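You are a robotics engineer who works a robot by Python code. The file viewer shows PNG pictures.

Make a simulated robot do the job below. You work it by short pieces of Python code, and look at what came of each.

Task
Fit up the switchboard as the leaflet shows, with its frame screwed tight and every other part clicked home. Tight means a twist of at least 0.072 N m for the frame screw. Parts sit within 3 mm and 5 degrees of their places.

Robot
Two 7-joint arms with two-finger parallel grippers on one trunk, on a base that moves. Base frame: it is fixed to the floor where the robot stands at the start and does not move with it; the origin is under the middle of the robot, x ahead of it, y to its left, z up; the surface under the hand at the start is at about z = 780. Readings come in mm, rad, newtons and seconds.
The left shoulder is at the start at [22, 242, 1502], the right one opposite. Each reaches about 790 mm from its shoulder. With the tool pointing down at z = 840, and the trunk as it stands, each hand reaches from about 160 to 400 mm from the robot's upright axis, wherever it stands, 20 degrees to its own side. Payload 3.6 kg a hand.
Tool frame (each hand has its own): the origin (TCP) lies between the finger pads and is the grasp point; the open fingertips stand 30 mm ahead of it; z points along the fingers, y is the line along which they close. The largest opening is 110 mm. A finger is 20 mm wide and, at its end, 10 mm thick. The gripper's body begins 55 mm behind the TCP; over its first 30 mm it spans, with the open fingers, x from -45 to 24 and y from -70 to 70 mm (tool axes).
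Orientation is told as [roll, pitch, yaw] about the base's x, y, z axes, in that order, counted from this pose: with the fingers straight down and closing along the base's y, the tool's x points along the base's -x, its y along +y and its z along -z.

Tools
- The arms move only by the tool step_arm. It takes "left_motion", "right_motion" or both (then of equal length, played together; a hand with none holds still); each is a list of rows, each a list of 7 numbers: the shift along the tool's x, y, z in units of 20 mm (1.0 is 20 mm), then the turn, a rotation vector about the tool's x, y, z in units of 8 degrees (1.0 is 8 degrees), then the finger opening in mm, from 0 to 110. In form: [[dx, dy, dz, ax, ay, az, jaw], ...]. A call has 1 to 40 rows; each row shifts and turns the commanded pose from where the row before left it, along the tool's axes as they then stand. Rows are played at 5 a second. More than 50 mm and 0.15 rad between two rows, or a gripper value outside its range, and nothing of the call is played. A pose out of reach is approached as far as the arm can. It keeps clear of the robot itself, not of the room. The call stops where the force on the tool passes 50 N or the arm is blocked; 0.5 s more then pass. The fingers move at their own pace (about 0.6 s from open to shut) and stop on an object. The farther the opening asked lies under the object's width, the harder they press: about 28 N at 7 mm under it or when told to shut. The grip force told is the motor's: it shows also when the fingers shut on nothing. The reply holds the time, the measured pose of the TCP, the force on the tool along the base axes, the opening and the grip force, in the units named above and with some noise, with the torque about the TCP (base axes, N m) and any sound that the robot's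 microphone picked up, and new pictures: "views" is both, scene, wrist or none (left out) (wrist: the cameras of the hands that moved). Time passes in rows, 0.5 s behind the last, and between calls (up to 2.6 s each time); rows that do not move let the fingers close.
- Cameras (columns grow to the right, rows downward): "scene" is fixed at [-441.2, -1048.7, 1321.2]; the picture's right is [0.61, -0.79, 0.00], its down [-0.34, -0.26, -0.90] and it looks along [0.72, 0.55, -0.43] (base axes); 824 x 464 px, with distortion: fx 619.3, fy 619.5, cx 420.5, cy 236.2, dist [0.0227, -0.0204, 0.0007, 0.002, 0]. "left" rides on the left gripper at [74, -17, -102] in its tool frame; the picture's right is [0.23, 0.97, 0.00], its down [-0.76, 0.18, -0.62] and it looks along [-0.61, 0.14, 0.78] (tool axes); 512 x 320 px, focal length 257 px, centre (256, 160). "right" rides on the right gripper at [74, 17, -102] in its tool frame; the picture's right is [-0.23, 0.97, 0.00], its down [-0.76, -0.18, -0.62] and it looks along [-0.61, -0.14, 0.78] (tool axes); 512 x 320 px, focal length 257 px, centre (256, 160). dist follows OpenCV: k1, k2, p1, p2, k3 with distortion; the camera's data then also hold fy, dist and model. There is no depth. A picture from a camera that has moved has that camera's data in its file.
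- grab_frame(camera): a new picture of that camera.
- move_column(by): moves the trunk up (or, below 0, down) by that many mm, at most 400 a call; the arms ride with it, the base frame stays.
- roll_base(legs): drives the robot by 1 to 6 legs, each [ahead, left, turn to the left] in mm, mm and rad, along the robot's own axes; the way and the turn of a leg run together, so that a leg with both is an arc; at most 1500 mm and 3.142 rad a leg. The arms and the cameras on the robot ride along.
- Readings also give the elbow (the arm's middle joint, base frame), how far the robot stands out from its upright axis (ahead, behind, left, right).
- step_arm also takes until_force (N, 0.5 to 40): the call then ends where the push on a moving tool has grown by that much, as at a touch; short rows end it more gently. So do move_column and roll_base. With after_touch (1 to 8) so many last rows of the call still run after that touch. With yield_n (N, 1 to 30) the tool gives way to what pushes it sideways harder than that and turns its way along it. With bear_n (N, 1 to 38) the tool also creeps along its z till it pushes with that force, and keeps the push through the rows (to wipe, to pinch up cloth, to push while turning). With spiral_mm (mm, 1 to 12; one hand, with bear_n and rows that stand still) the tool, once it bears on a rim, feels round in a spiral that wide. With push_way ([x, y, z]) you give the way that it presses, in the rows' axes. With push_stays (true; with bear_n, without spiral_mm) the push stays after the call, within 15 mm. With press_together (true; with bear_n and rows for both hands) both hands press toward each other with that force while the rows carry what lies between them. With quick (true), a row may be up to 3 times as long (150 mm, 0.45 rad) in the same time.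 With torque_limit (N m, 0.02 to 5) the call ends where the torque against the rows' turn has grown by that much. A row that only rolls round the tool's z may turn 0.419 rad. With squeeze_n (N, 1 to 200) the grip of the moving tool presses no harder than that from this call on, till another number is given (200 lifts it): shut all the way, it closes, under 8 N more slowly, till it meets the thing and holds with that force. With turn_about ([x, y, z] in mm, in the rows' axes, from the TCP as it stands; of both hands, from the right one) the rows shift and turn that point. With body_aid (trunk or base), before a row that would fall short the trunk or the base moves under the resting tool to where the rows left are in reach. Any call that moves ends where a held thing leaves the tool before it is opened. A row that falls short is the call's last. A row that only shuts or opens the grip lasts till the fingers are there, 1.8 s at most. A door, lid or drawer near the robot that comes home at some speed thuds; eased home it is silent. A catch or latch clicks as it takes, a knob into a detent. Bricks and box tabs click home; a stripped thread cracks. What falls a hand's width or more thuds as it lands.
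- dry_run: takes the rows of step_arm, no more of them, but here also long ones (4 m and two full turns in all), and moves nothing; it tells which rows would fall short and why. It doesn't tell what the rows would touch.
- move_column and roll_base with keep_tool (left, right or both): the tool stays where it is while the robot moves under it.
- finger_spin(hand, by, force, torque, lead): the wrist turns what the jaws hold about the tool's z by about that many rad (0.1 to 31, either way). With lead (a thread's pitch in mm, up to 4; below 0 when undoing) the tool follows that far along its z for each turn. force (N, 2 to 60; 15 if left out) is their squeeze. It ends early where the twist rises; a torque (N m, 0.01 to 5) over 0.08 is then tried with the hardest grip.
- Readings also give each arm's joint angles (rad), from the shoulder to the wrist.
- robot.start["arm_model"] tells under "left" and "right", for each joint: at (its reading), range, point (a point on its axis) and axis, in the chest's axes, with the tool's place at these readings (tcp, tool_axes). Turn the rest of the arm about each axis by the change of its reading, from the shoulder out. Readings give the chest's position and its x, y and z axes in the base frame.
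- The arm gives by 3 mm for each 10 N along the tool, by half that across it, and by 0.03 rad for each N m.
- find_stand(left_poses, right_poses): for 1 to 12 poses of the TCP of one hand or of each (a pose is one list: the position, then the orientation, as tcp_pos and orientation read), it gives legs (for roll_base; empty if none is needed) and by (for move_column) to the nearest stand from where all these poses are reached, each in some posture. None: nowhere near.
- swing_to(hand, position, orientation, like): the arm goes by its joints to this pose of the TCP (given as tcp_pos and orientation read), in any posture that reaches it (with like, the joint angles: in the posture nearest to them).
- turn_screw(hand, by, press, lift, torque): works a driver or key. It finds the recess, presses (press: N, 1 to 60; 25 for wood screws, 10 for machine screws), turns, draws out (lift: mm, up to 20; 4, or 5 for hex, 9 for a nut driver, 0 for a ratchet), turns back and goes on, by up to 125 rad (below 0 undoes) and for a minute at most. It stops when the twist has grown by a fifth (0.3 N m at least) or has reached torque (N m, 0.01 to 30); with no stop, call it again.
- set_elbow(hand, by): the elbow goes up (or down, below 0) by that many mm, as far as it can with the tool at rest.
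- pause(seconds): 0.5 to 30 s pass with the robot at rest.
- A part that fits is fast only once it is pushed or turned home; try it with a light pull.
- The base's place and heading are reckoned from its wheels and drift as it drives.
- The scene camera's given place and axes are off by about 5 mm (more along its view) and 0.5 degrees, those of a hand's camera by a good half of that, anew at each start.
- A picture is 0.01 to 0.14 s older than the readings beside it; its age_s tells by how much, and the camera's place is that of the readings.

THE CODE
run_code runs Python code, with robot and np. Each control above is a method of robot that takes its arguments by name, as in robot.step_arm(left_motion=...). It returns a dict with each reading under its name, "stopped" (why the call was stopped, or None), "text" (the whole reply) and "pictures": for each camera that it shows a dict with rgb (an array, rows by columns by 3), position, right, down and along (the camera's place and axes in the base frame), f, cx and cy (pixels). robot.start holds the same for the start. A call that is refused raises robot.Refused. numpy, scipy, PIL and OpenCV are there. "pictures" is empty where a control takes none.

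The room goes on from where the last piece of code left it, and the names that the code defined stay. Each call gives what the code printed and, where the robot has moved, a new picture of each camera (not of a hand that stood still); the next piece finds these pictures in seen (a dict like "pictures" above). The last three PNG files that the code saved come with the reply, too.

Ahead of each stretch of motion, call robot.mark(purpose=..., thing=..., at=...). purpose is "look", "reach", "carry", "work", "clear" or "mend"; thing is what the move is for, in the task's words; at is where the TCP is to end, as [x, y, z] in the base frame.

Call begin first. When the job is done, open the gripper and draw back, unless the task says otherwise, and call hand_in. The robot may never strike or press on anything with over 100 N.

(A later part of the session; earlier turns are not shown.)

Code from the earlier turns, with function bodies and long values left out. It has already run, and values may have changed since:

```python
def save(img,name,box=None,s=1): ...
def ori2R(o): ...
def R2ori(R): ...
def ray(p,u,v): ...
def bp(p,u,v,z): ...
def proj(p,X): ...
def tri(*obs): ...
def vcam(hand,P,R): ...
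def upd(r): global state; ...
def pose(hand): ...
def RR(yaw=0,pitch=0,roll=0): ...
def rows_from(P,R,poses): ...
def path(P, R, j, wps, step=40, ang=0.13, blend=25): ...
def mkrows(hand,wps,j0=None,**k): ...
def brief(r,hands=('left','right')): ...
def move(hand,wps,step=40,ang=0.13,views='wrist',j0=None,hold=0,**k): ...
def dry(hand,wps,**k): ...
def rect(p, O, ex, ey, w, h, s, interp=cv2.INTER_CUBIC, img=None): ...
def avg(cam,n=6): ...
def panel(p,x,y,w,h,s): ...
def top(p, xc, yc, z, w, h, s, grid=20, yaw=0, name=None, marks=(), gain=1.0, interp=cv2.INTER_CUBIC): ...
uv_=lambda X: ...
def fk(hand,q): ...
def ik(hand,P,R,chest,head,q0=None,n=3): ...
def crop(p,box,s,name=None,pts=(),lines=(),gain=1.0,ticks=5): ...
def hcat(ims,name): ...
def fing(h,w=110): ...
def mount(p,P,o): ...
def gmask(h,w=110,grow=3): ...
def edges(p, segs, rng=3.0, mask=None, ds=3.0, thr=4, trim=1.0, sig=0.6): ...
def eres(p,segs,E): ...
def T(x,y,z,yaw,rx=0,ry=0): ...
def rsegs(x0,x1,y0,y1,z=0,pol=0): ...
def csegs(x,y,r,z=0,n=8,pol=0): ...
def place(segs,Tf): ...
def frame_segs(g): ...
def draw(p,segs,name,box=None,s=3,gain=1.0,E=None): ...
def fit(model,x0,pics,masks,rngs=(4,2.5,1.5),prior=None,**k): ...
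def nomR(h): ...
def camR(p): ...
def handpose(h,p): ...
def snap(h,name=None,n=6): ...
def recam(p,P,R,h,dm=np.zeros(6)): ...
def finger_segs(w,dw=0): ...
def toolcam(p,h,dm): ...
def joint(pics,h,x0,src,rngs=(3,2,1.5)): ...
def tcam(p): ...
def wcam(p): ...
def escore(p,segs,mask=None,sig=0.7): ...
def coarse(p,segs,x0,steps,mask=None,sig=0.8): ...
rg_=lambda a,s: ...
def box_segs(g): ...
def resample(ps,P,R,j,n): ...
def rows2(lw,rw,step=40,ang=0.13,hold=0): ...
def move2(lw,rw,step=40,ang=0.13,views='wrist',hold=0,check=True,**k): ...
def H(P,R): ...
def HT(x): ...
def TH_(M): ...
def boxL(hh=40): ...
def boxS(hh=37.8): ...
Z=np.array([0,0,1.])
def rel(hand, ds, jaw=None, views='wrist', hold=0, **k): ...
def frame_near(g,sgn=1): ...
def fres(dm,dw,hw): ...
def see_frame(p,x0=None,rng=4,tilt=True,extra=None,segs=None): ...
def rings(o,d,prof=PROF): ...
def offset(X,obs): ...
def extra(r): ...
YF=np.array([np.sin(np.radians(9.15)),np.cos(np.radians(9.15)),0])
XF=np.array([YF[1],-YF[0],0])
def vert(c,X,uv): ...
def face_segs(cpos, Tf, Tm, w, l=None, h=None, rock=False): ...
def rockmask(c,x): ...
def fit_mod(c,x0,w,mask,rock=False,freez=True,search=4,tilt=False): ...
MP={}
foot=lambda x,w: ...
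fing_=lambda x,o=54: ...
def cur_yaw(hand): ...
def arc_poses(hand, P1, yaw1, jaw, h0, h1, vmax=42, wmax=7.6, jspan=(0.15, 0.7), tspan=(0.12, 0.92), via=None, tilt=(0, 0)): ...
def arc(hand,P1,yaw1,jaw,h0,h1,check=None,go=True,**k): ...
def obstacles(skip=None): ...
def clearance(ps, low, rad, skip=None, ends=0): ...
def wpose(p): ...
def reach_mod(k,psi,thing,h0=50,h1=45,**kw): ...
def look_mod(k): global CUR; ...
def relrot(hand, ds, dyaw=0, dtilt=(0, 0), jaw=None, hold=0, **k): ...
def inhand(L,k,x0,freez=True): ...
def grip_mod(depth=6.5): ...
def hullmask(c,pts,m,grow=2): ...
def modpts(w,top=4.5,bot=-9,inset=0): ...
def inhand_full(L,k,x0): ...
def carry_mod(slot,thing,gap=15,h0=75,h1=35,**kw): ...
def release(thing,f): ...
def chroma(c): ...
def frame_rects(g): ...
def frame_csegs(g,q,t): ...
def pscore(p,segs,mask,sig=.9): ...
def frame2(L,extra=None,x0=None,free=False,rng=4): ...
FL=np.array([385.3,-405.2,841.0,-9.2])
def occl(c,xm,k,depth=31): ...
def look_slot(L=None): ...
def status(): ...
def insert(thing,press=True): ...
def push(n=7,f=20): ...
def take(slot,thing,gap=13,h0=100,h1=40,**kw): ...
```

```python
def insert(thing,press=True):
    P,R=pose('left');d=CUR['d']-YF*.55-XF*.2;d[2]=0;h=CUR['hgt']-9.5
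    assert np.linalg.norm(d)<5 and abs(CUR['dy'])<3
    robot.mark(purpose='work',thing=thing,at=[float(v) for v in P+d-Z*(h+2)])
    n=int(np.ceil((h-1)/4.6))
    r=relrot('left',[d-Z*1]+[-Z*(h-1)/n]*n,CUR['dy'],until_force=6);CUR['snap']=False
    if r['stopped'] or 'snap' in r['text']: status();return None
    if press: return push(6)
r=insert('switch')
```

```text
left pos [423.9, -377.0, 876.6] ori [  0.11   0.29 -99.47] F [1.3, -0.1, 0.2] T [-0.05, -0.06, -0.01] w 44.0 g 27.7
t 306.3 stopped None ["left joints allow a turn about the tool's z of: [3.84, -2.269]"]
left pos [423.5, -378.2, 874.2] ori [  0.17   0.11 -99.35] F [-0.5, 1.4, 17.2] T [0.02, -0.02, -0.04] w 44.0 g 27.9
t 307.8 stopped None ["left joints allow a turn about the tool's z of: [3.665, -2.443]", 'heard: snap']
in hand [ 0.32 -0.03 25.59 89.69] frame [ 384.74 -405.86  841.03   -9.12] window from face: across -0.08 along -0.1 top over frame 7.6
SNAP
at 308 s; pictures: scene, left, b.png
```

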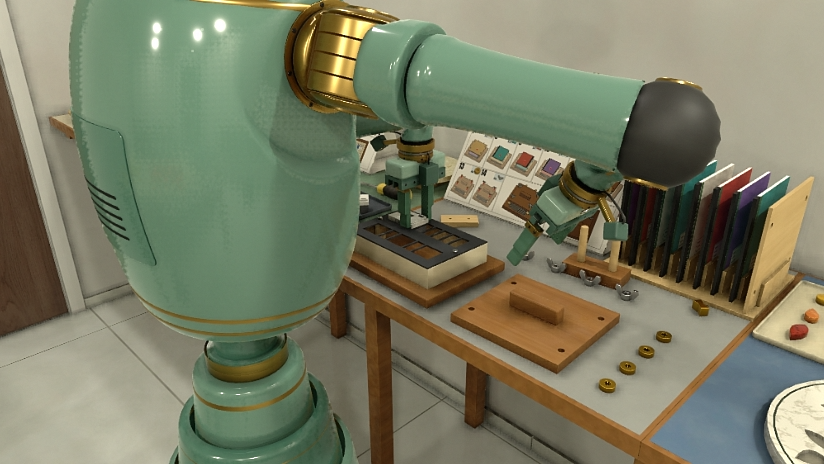

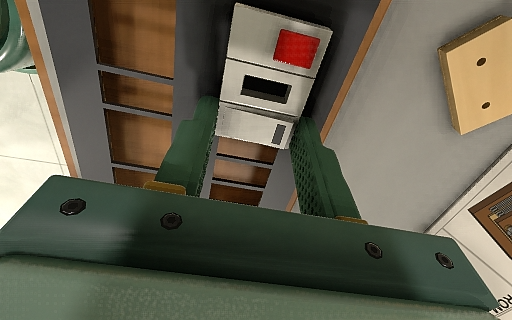

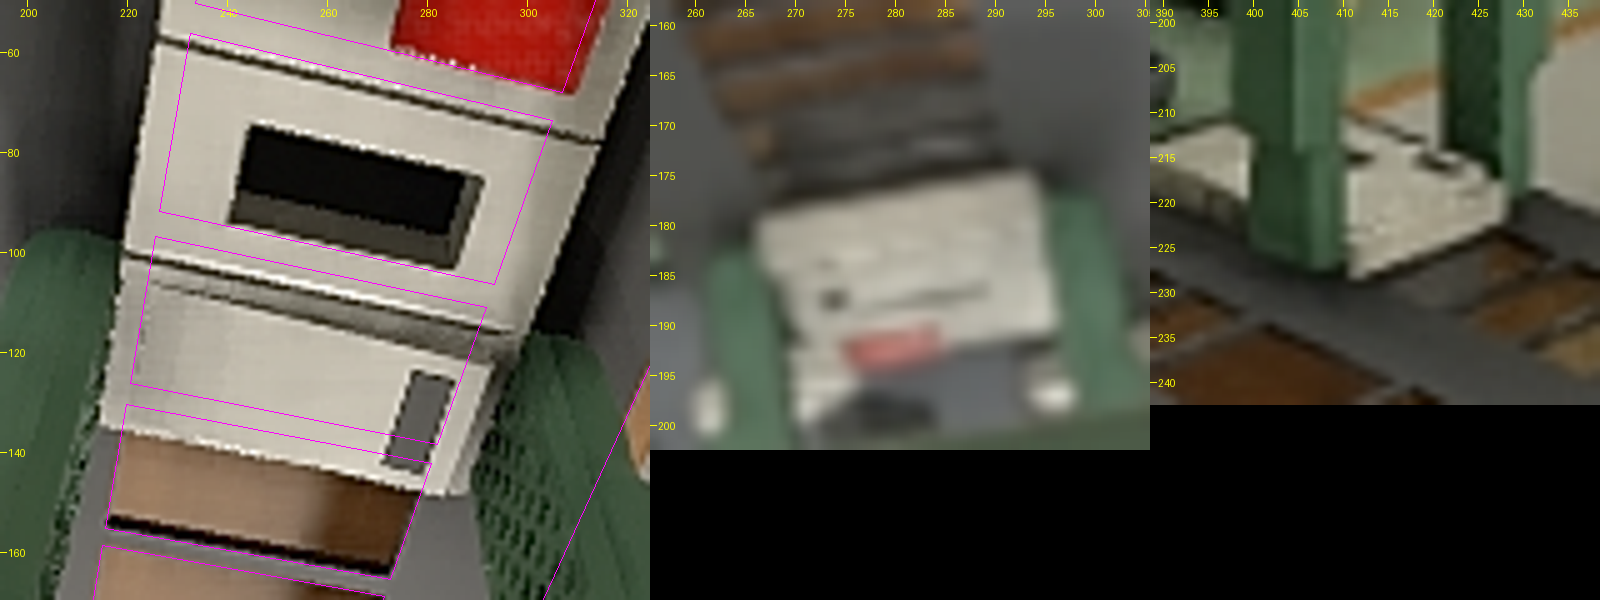

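```python
assert CUR['snap'];release('switch',CUR['f'])
MP['S6'][:2]=[379,-21]
x=reach_mod('S6',MP['S6'][3]-90,'switch',h0=65,h1=45)
```

```text
left pos [423.5, -376.8, 873.4] ori [  0.11   0.11 -99.35] F [0.4, 0.3, 0.1] T [0.02, 0.01, 0.01] w 54.0 g 0.0
t 308.9 stopped None ["left joints allow a turn about the tool's z of: [3.84, -2.443]"]
rows 12 clearance 17.0
left pos [378.3, -22.3, 856.1] ori [  -0.34    0.11 -110.7 ] F [0.3, -0.9, -0.3] T [-0.02, 0.01, -0.01] w 54.0 g 0.0
t 311.8 stopped None ["left joints allow a turn about the tool's z of: [2.443, -3.491]"]
elbow [222.5, 190.6, 1159.8] q [-0.012, 1.475, -0.471, 2.328, 1.473, -1.445, -0.473]
n [102] median res 0.11
S6 seen [378.89 -21.25 814.71 -20.88] from hand [  0.59   1.05 -41.39] turn -0.3787192548797407
at 312 s; pictures: scene, left, a.png
```

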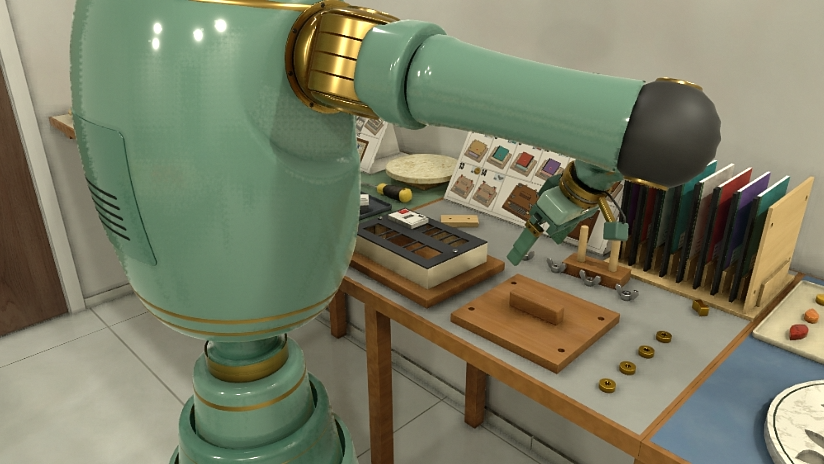

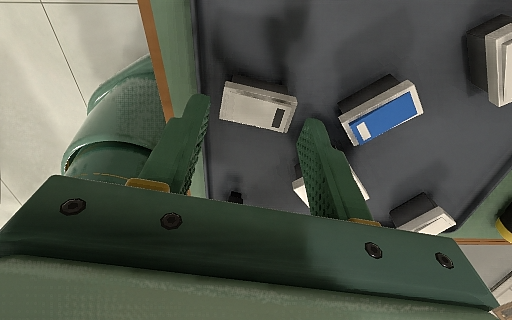

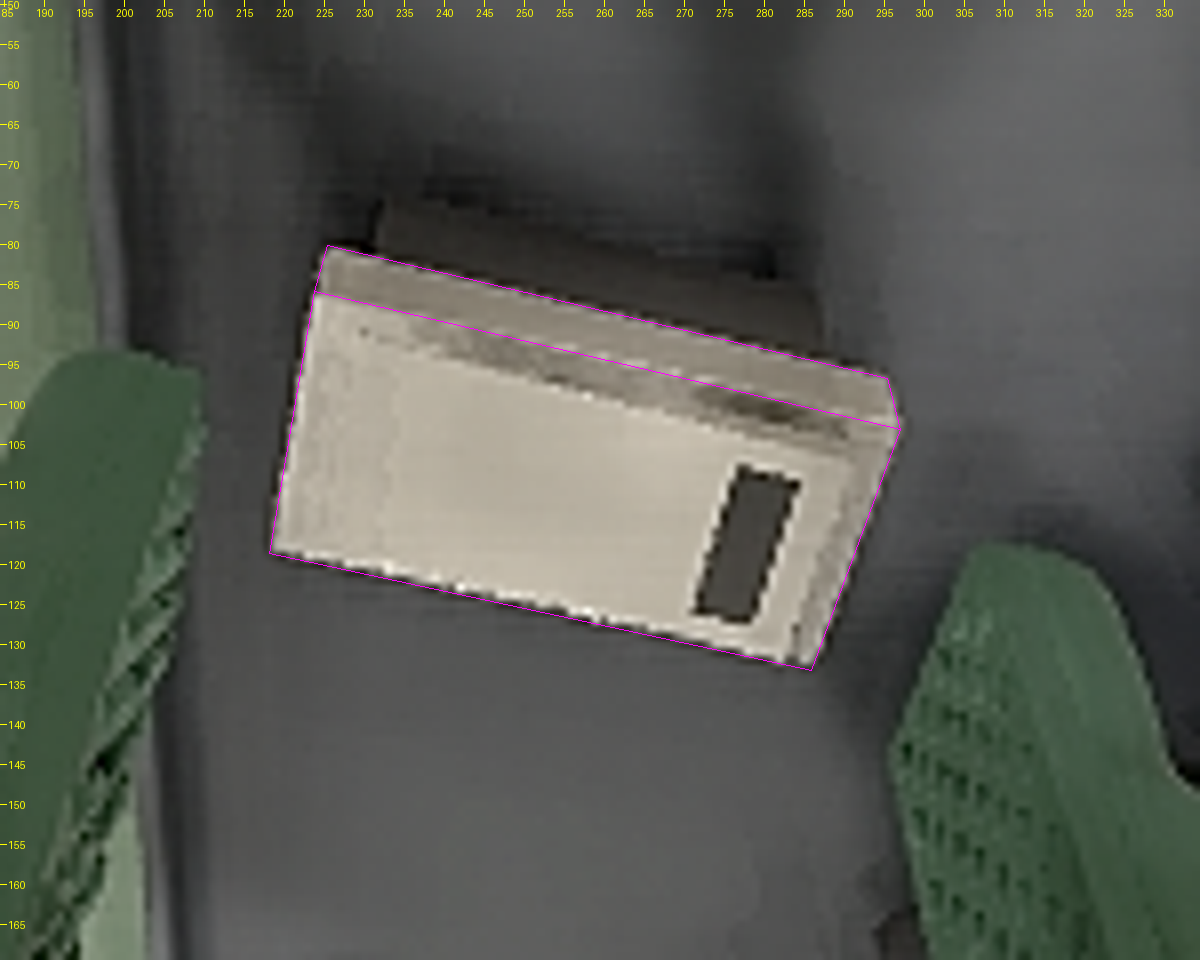

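```python
def sane():
    x=CUR['xf'];ih=CUR['ih2']
    return np.linalg.norm(x[:2]-FL[:2])<3.2 and abs(x[2]-FL[2])<3 and abs(x[3]-FL[3])<.5 and abs(ih[0])<2.5 and 21.5<ih[2]<27.5 and abs(ih[3]-90)<1.2
take('t4','switch',gap=14,h0=105)
assert sane();r=insert('switch')
```

```text
left pos [378.5, -20.4, 839.3] ori [  -0.46    0.11 -111.04] F [-0.4, 0.7, 0.7] T [0.03, 0.01, 0.03] w 54.0 g 0.0
t 312.9 stopped None ["left joints allow a turn about the tool's z of: [2.443, -3.491]"]
left pos [379.0, -20.4, 839.1] ori [  -0.11   -0.23 -111.1 ] F [0.5, -0.6, 1.8] T [0.03, 0.02, 0.03] w 44.1 g 27.6
t 313.8 stopped None ["left joints allow a turn about the tool's z of: [2.443, -3.491]"]
n [59] median res 0.07
in hand, expected [   0.1    -0.02   23.5    89.71 -179.75   -0.04] seen [   0.22    0.     23.5    90.32 -179.75   -0.04]
n [87] median res 0.1
[  -0.89    0.16   25.84   90.34 -179.75   -0.04]
rows 13 clearance 13.6
left pos [420.9, -399.6, 909.8] ori [  0.17   0.4  -99.29] F [0.2, -0.2, -0.2] T [-0.01, 0.0, -0.01] w 44.1 g 28.1
t 316.9 stopped None ["left joints allow a turn about the tool's z of: [4.014, -2.269]"]
elbow [405.0, -122.6, 1023.0] q [1.038, 0.183, -1.213, 1.834, 1.911, -2.452, 0.817]
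n [93] median res 0.13
n [415] median res 0.14
in hand [  -1.14    0.11   26.15   90.12 -179.75   -0.04] 
frame [ 384.7  -405.64  840.     -9.13] tilt of module [ 0.56 -0.06] 
window from body: across -1.05 along 0.36 top over frame 43.6 turn 0.09
left pos [420.1, -398.2, 877.0] ori [  0.06   0.29 -99.06] F [1.1, -1.9, 0.2] T [-0.05, -0.06, -0.03] w 44.1 g 28.3
t 319.2 stopped None ["left joints allow a turn about the tool's z of: [3.84, -2.269]"]
left pos [420.9, -398.4, 875.2] ori [ -0.11   0.29 -99.18] F [0.8, 0.9, 20.0] T [0.14, 0.26, 0.03] w 44.1 g 27.8
t 320.6 stopped None ["left joints allow a turn about the tool's z of: [3.665, -2.269]", 'heard: snap']
in hand [-0.03  0.04 25.85 89.88] frame [ 385.44 -404.35  841.74   -9.21] window from face: across -0.16 along -0.35 top over frame 7.6
SNAP
at 321 s; pictures: scene, left, a.png, b.png
```

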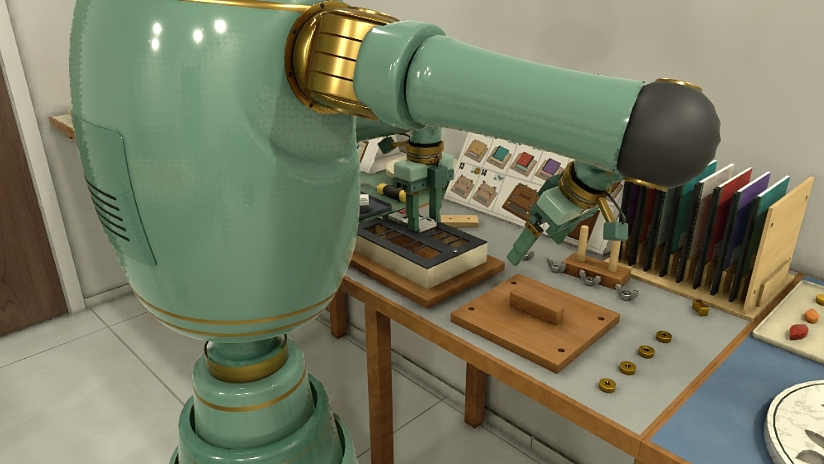

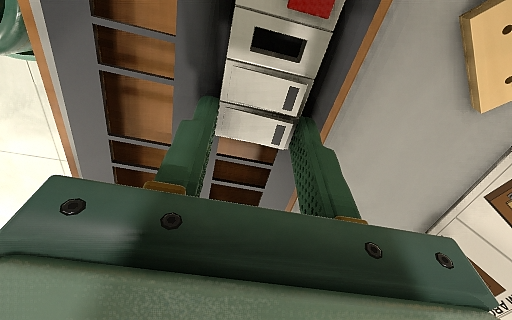

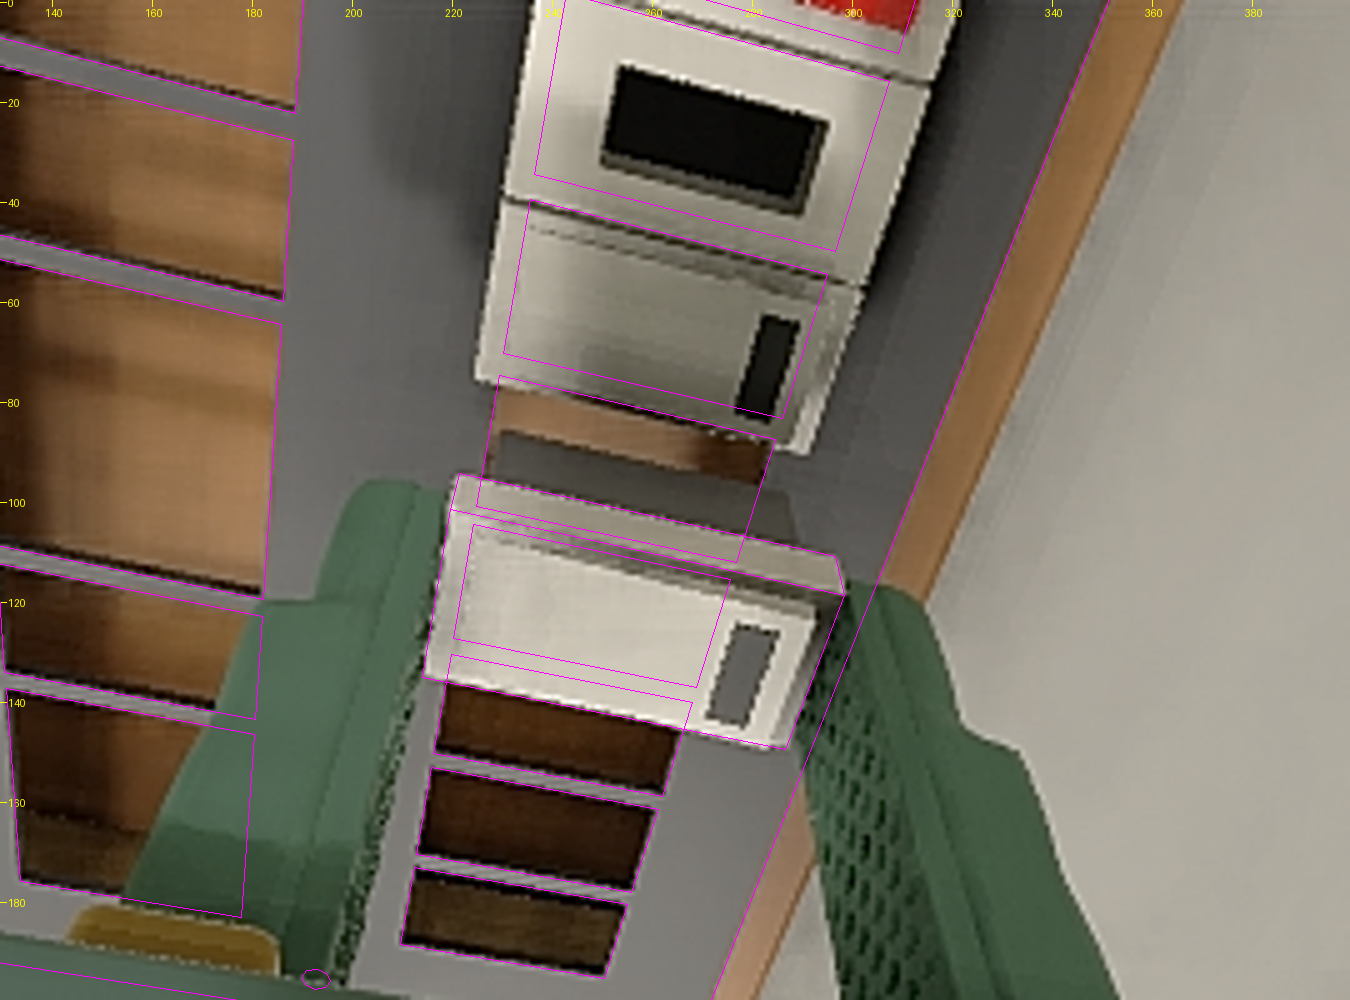

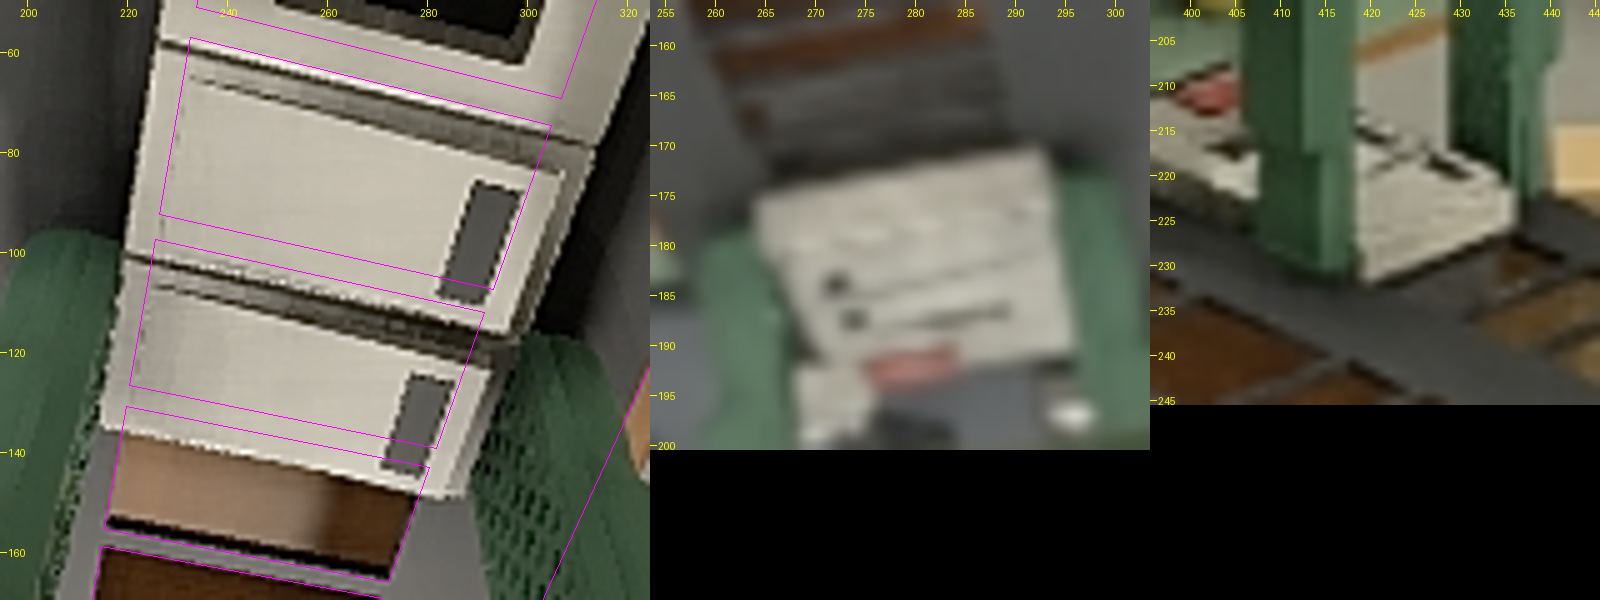

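```python
assert CUR['snap'];release('switch',CUR['f'])
x=reach_mod('S3',MP['S3'][3]-90,'switch',h0=70,h1=45)
```

```text
left pos [420.3, -396.4, 874.6] ori [ -0.06   0.46 -99.06] F [-1.0, -0.3, 0.1] T [0.01, 0.02, -0.01] w 54.0 g 0.0
t 322.0 stopped None ["left joints allow a turn about the tool's z of: [3.84, -2.269]"]
rows 17 clearance 16.4
left pos [511.6, 134.9, 854.6] ori [   0.17   -0.06 -114.71] F [0.5, -0.6, -0.5] T [-0.01, 0.01, 0.0] w 54.0 g 0.0
t 325.9 stopped None ["left joints allow a turn about the tool's z of: [1.745, -4.189]"]
elbow [224.3, 157.1, 1056.9] q [0.099, 1.056, 0.049, 1.583, 1.688, -1.934, -1.216]
n [101] median res 0.29
S3 seen [512.45 139.69 815.29 -25.2 ] from hand [  0.85   4.79 -39.31] turn -0.45028319635997605
at 326 s; pictures: scene, left, a.png
```

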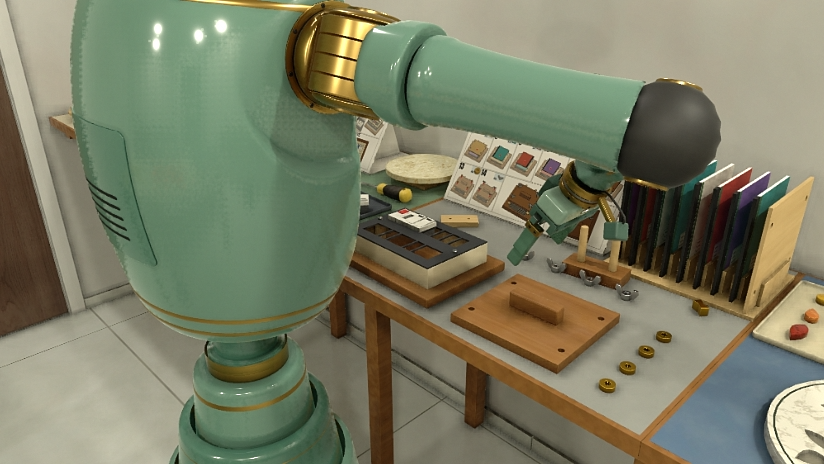

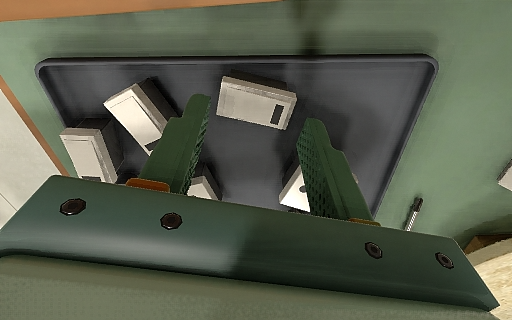

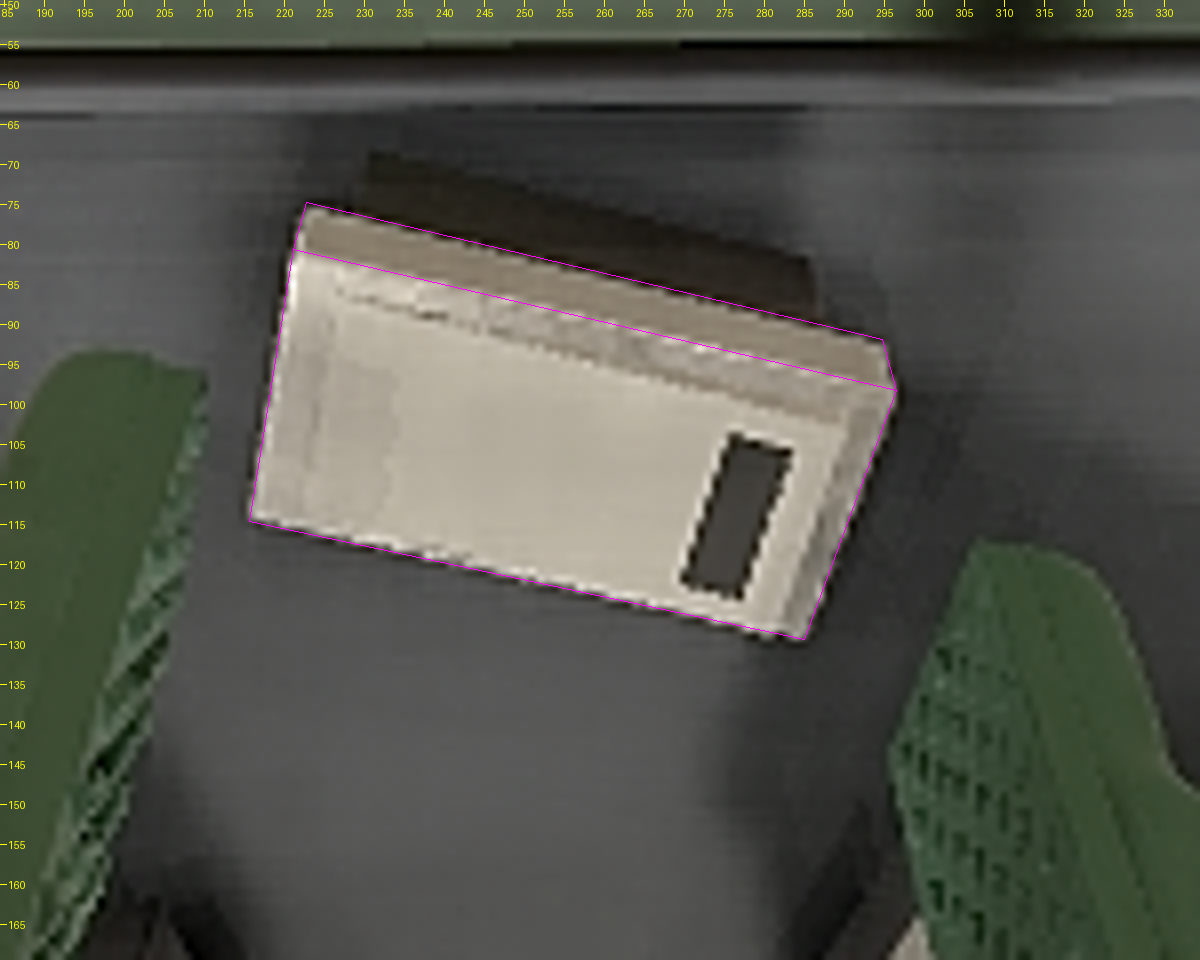

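```python
take('t5','switch',gap=14,h0=105); assert sane(); r=insert('switch')
```

```text
left pos [511.5, 140.0, 838.5] ori [   0.17   -0.17 -115.34] F [0.2, -0.3, -0.1] T [-0.04, -0.03, -0.02] w 54.0 g 0.0
t 327.2 stopped None ["left joints allow a turn about the tool's z of: [1.571, -4.189]"]
left pos [512.0, 140.1, 838.6] ori [   0.17   -0.17 -115.34] F [-0.6, 0.0, 1.4] T [-0.06, 0.0, -0.04] w 43.9 g 27.5
t 328.2 stopped None ["left joints allow a turn about the tool's z of: [1.571, -4.189]"]
n [61] median res 0.13
in hand, expected [   0.08   -0.08   23.5    89.94 -179.81   -0.18] seen [  -0.33    0.     23.5    89.94 -179.81   -0.18]
n [87] median res 0.17
[  -0.96    0.13   24.8    89.92 -179.81   -0.18]
rows 18 clearance 11.6
left pos [416.7, -420.4, 909.8] ori [ -0.06  -0.11 -99.29] F [-0.5, -1.2, -0.9] T [-0.01, 0.0, 0.01] w 43.9 g 27.4
t 332.3 stopped None ["left joints allow a turn about the tool's z of: [4.014, -2.269]"]
elbow [404.5, -139.8, 1028.7] q [1.059, 0.127, -1.237, 1.785, 1.888, -2.416, 0.808]
n [93] median res 0.14
n [352] median res 0.14
in hand [  -1.36    0.08   25.48   89.86 -179.81   -0.18] 
frame [ 385.48 -405.9   840.2    -9.21] tilt of module [0.11 0.11] 
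window from body: across 0.7 along -0.56 top over frame 44.1 turn -0.07
left pos [418.2, -421.8, 874.0] ori [ -0.06   0.   -99.29] F [1.3, 0.9, -1.3] T [0.03, -0.02, 0.0] w 43.9 g 27.8
t 334.5 stopped None ["left joints allow a turn about the tool's z of: [3.84, -2.269]"]
left pos [415.9, -421.5, 874.4] ori [  0.17  -0.17 -99.29] F [0.3, 2.2, 1.1] T [-0.03, -0.15, 0.04] w 43.9 g 27.8
t 336.4 stopped stopped in row 6 (left hand): the force on the tool changed by as much as was asked; the commanded pose now lies on the row's line, as far along as the tool got ["left joints allow a turn about the tool's z of: [3.84, -2.269]", 'heard: snap', "stopped in row 6 (left hand): the force on the tool changed by as much as was asked; the commanded pose now lies on the row's line, as far along as the tool got"]
in hand [-0.46 -0.01 25.66 89.56] frame [ 384.02 -405.77  841.21   -9.16] window from face: across -0.16 along -0.31 top over frame 7.5
SNAP
at 336 s; pictures: scene, left, a.png, b.png
```

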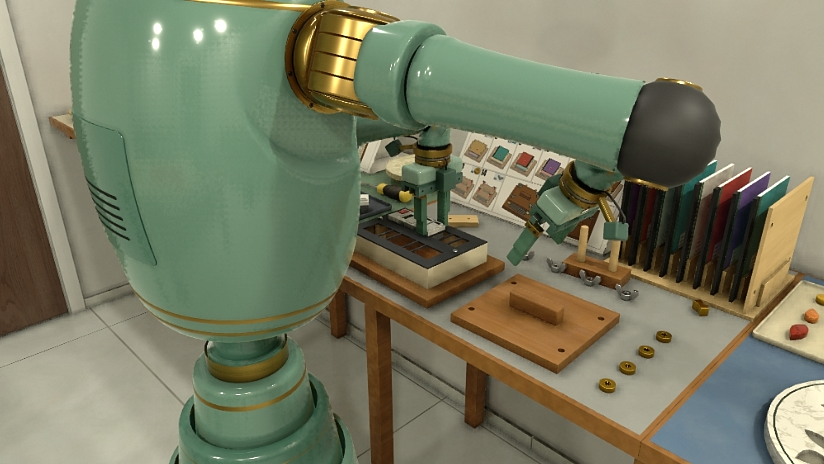

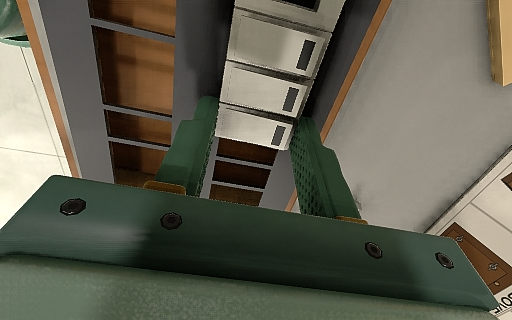

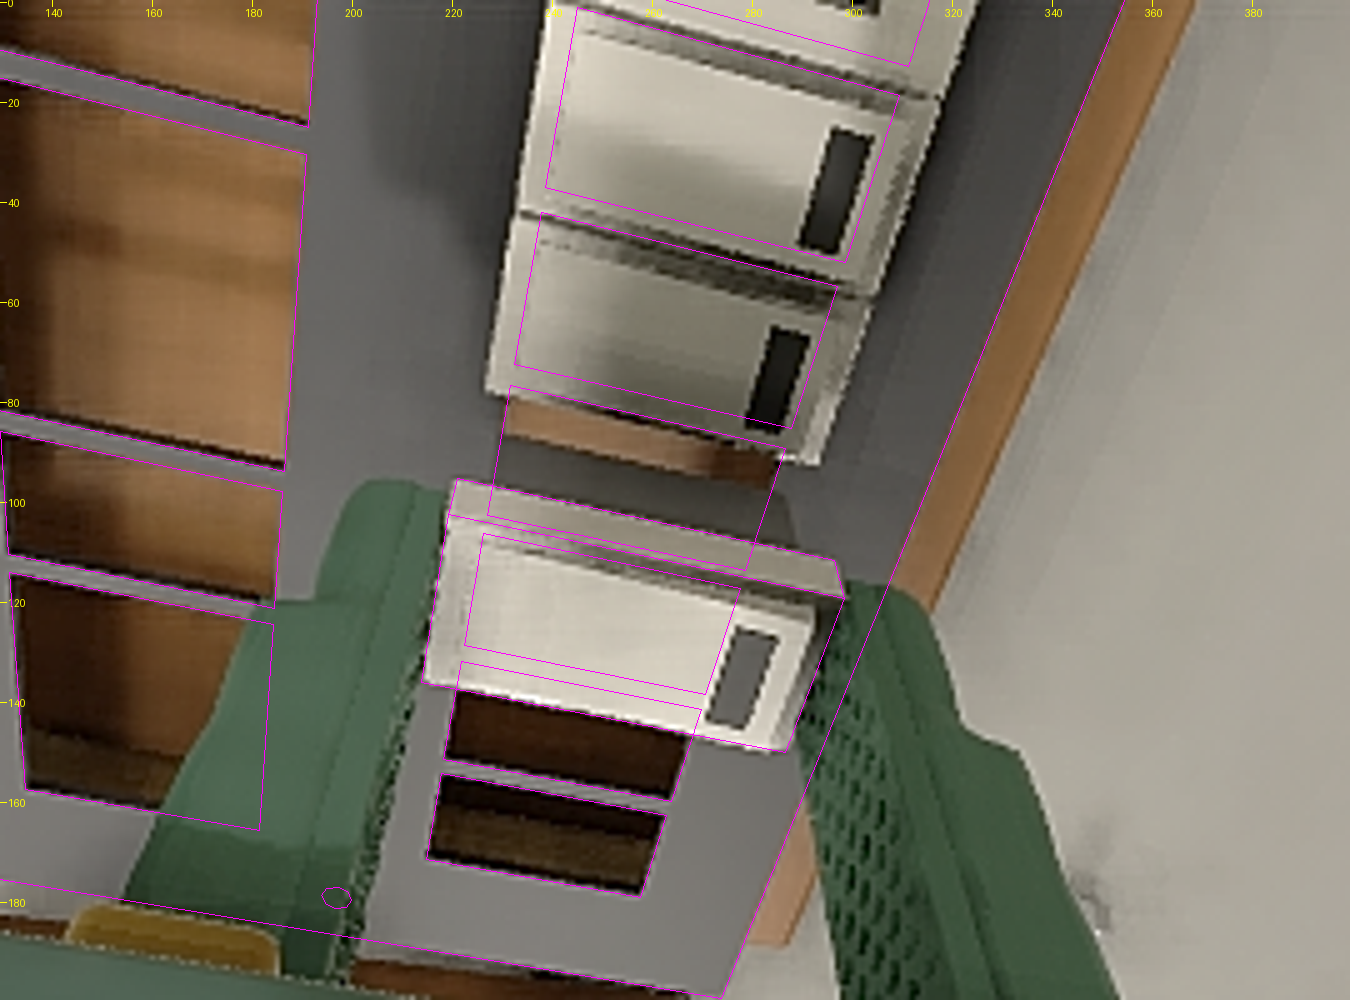

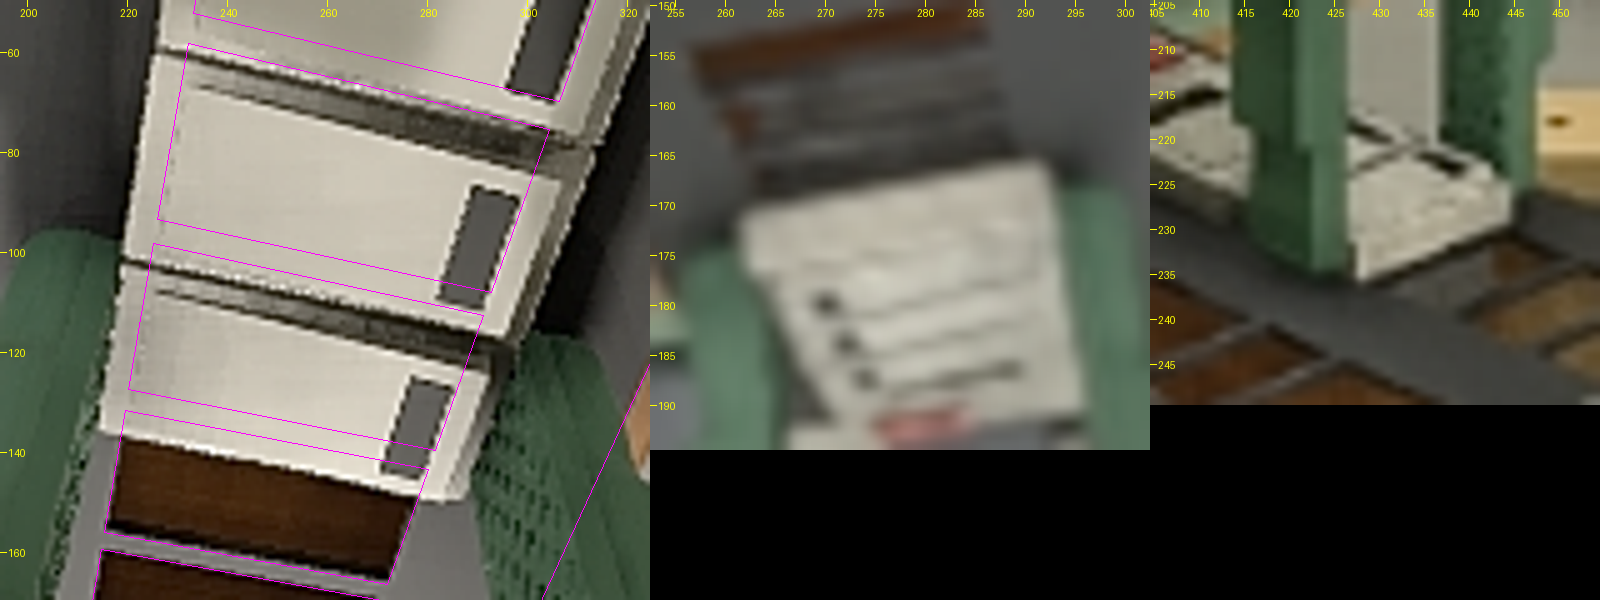

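```python
import inspect
assert CUR['snap'];release('switch',CUR['f']); reach_mod('S2',24.3,'switch',h0=65,h1=45)
```

```text
left pos [416.3, -421.7, 874.4] ori [ -0.11   0.06 -99.29] F [0.4, -0.3, -0.1] T [0.02, -0.01, -0.01] w 54.1 g 0.1
t 337.4 stopped None ["left joints allow a turn about the tool's z of: [3.84, -2.269]"]
rows 20 clearance 16.4
left pos [526.2, -10.9, 858.2] ori [ 0.06 -0.34 24.18] F [-0.4, -0.8, -0.1] T [0.01, 0.0, -0.01] w 54.1 g 0.0
t 342.1 stopped None ["left joints allow a turn about the tool's z of: [4.538, -1.222]"]
elbow [290.9, 152.1, 1101.7] q [0.73, 1.176, -0.885, 1.806, 1.709, -1.702, 1.649]
n [98] median res 0.17
S2 seen [525.38 -10.59 816.32 113.87] from hand [ -0.82   0.31 -41.88] turn -0.3800894899345053
at 342 s; pictures: scene, left, a.png
```

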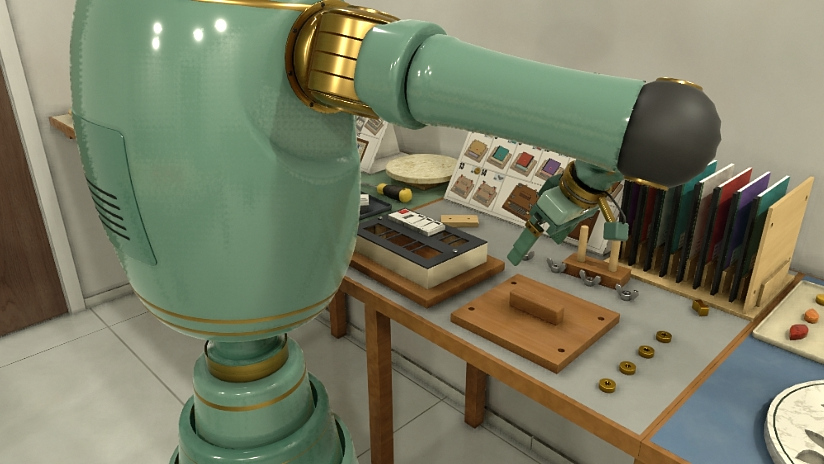

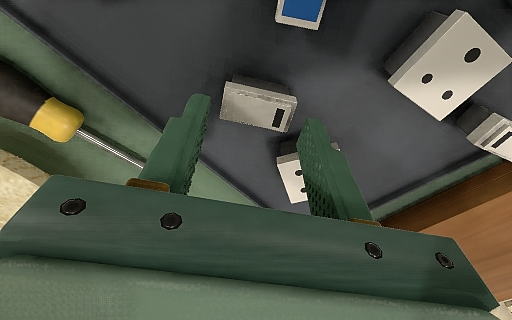

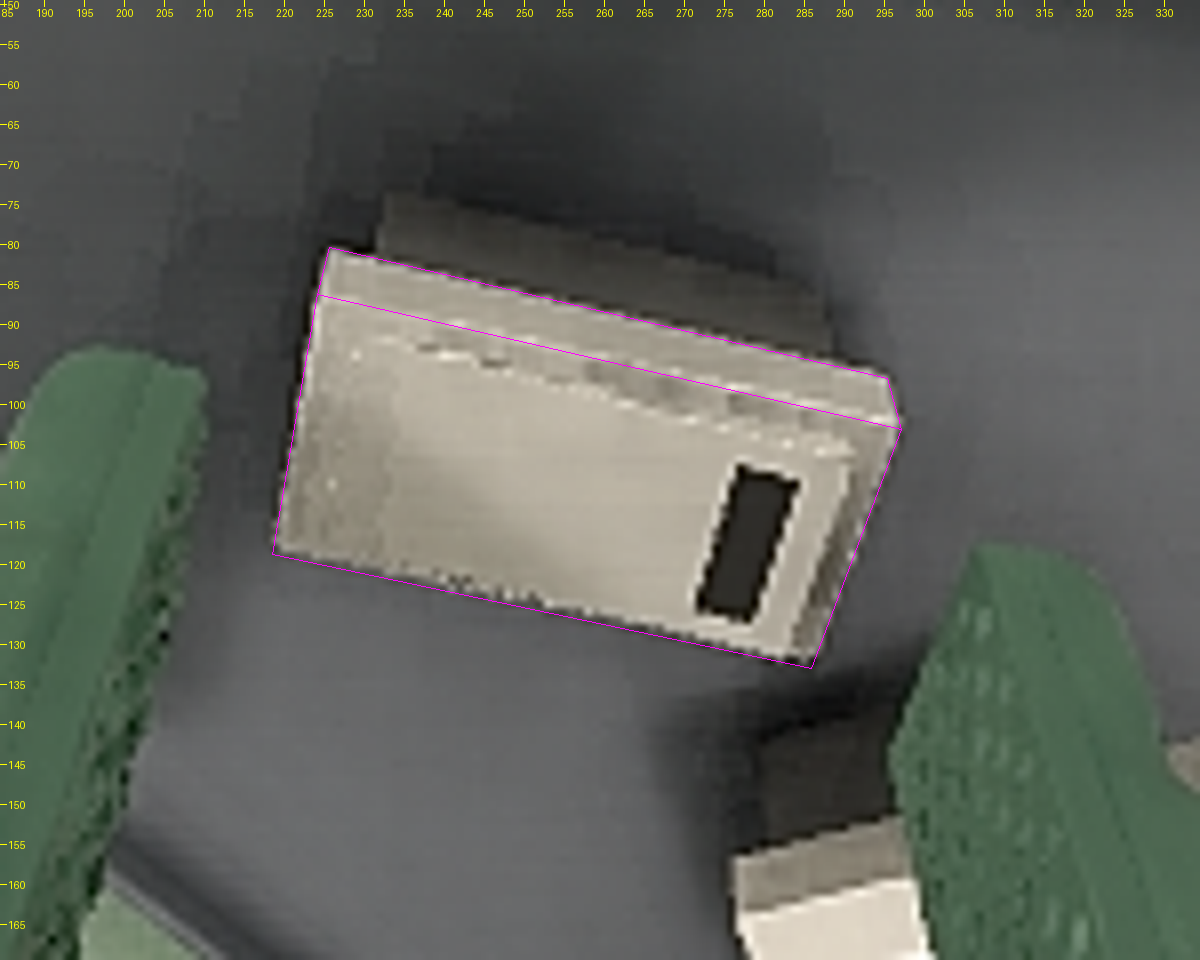

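```python
take('t7','switch',gap=14,h0=105); assert sane(); r=insert('switch')
```

```text
left pos [525.4, -13.5, 839.2] ori [-0.06 -0.17 23.61] F [0.4, -0.7, 0.1] T [-0.03, 0.0, -0.01] w 54.1 g 0.1
t 343.3 stopped None ["left joints allow a turn about the tool's z of: [4.538, -1.396]"]
left pos [525.1, -13.1, 839.4] ori [ 0.11 -0.17 23.66] F [0.1, -0.2, 1.4] T [-0.04, 0.02, -0.01] w 43.9 g 27.6
t 344.1 stopped None ["left joints allow a turn about the tool's z of: [4.538, -1.396]"]
n [59] median res 0.18
in hand, expected [   0.05    0.01   23.5    89.92 -179.87    0.03] seen [   0.45    0.     23.5    89.46 -179.87    0.03]
n [91] median res 0.19
[  -0.05    0.03   24.56   89.56 -179.87    0.03]
rows 21 clearance 11.8
left pos [410.4, -465.3, 911.7] ori [  0.11  -0.06 -99.06] F [0.1, -0.4, 0.2] T [-0.01, 0.0, -0.01] w 43.9 g 28.0
t 348.9 stopped None ["left joints allow a turn about the tool's z of: [3.84, -2.269]"]
elbow [402.0, -181.8, 1033.0] q [1.075, -0.012, -1.255, 1.637, 1.833, -2.386, 0.789]
n [93] median res 0.15
n [293] median res 0.12
in hand [  -0.39    0.01   25.5    89.4  -179.87    0.03] 
frame [ 385.13 -405.65  841.24   -9.1 ] tilt of module [ 0.11 -0.18] 
window from body: across -0.62 along -0.99 top over frame 45.0 turn -0.68
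left pos [410.1, -467.2, 874.8] ori [  0.11   0.06 -99.52] F [0.9, 1.7, 1.7] T [0.08, 0.0, -0.03] w 43.9 g 27.8
t 351.1 stopped None ["left joints allow a turn about the tool's z of: [3.665, -2.269]"]
left pos [409.9, -467.3, 874.3] ori [  0.11  -0.06 -99.58] F [-1.0, 1.0, 1.7] T [0.02, 0.04, -0.05] w 43.9 g 28.0
t 353.2 stopped stopped in row 6 (left hand): the force on the tool changed by as much as was asked; the commanded pose now lies on the row's line, as far along as the tool got ["left joints allow a turn about the tool's z of: [3.665, -2.269]", 'heard: snap', "stopped in row 6 (left hand): the force on the tool changed by as much as was asked; the commanded pose now lies on the row's line, as far along as the tool got"]
in hand [-0.37 -0.   25.45 89.66] frame [ 385.21 -406.15  841.07   -8.97] window from face: across -0.05 along 0.74 top over frame 7.8
SNAP
at 353 s; pictures: scene, left, a.png, b.png
```

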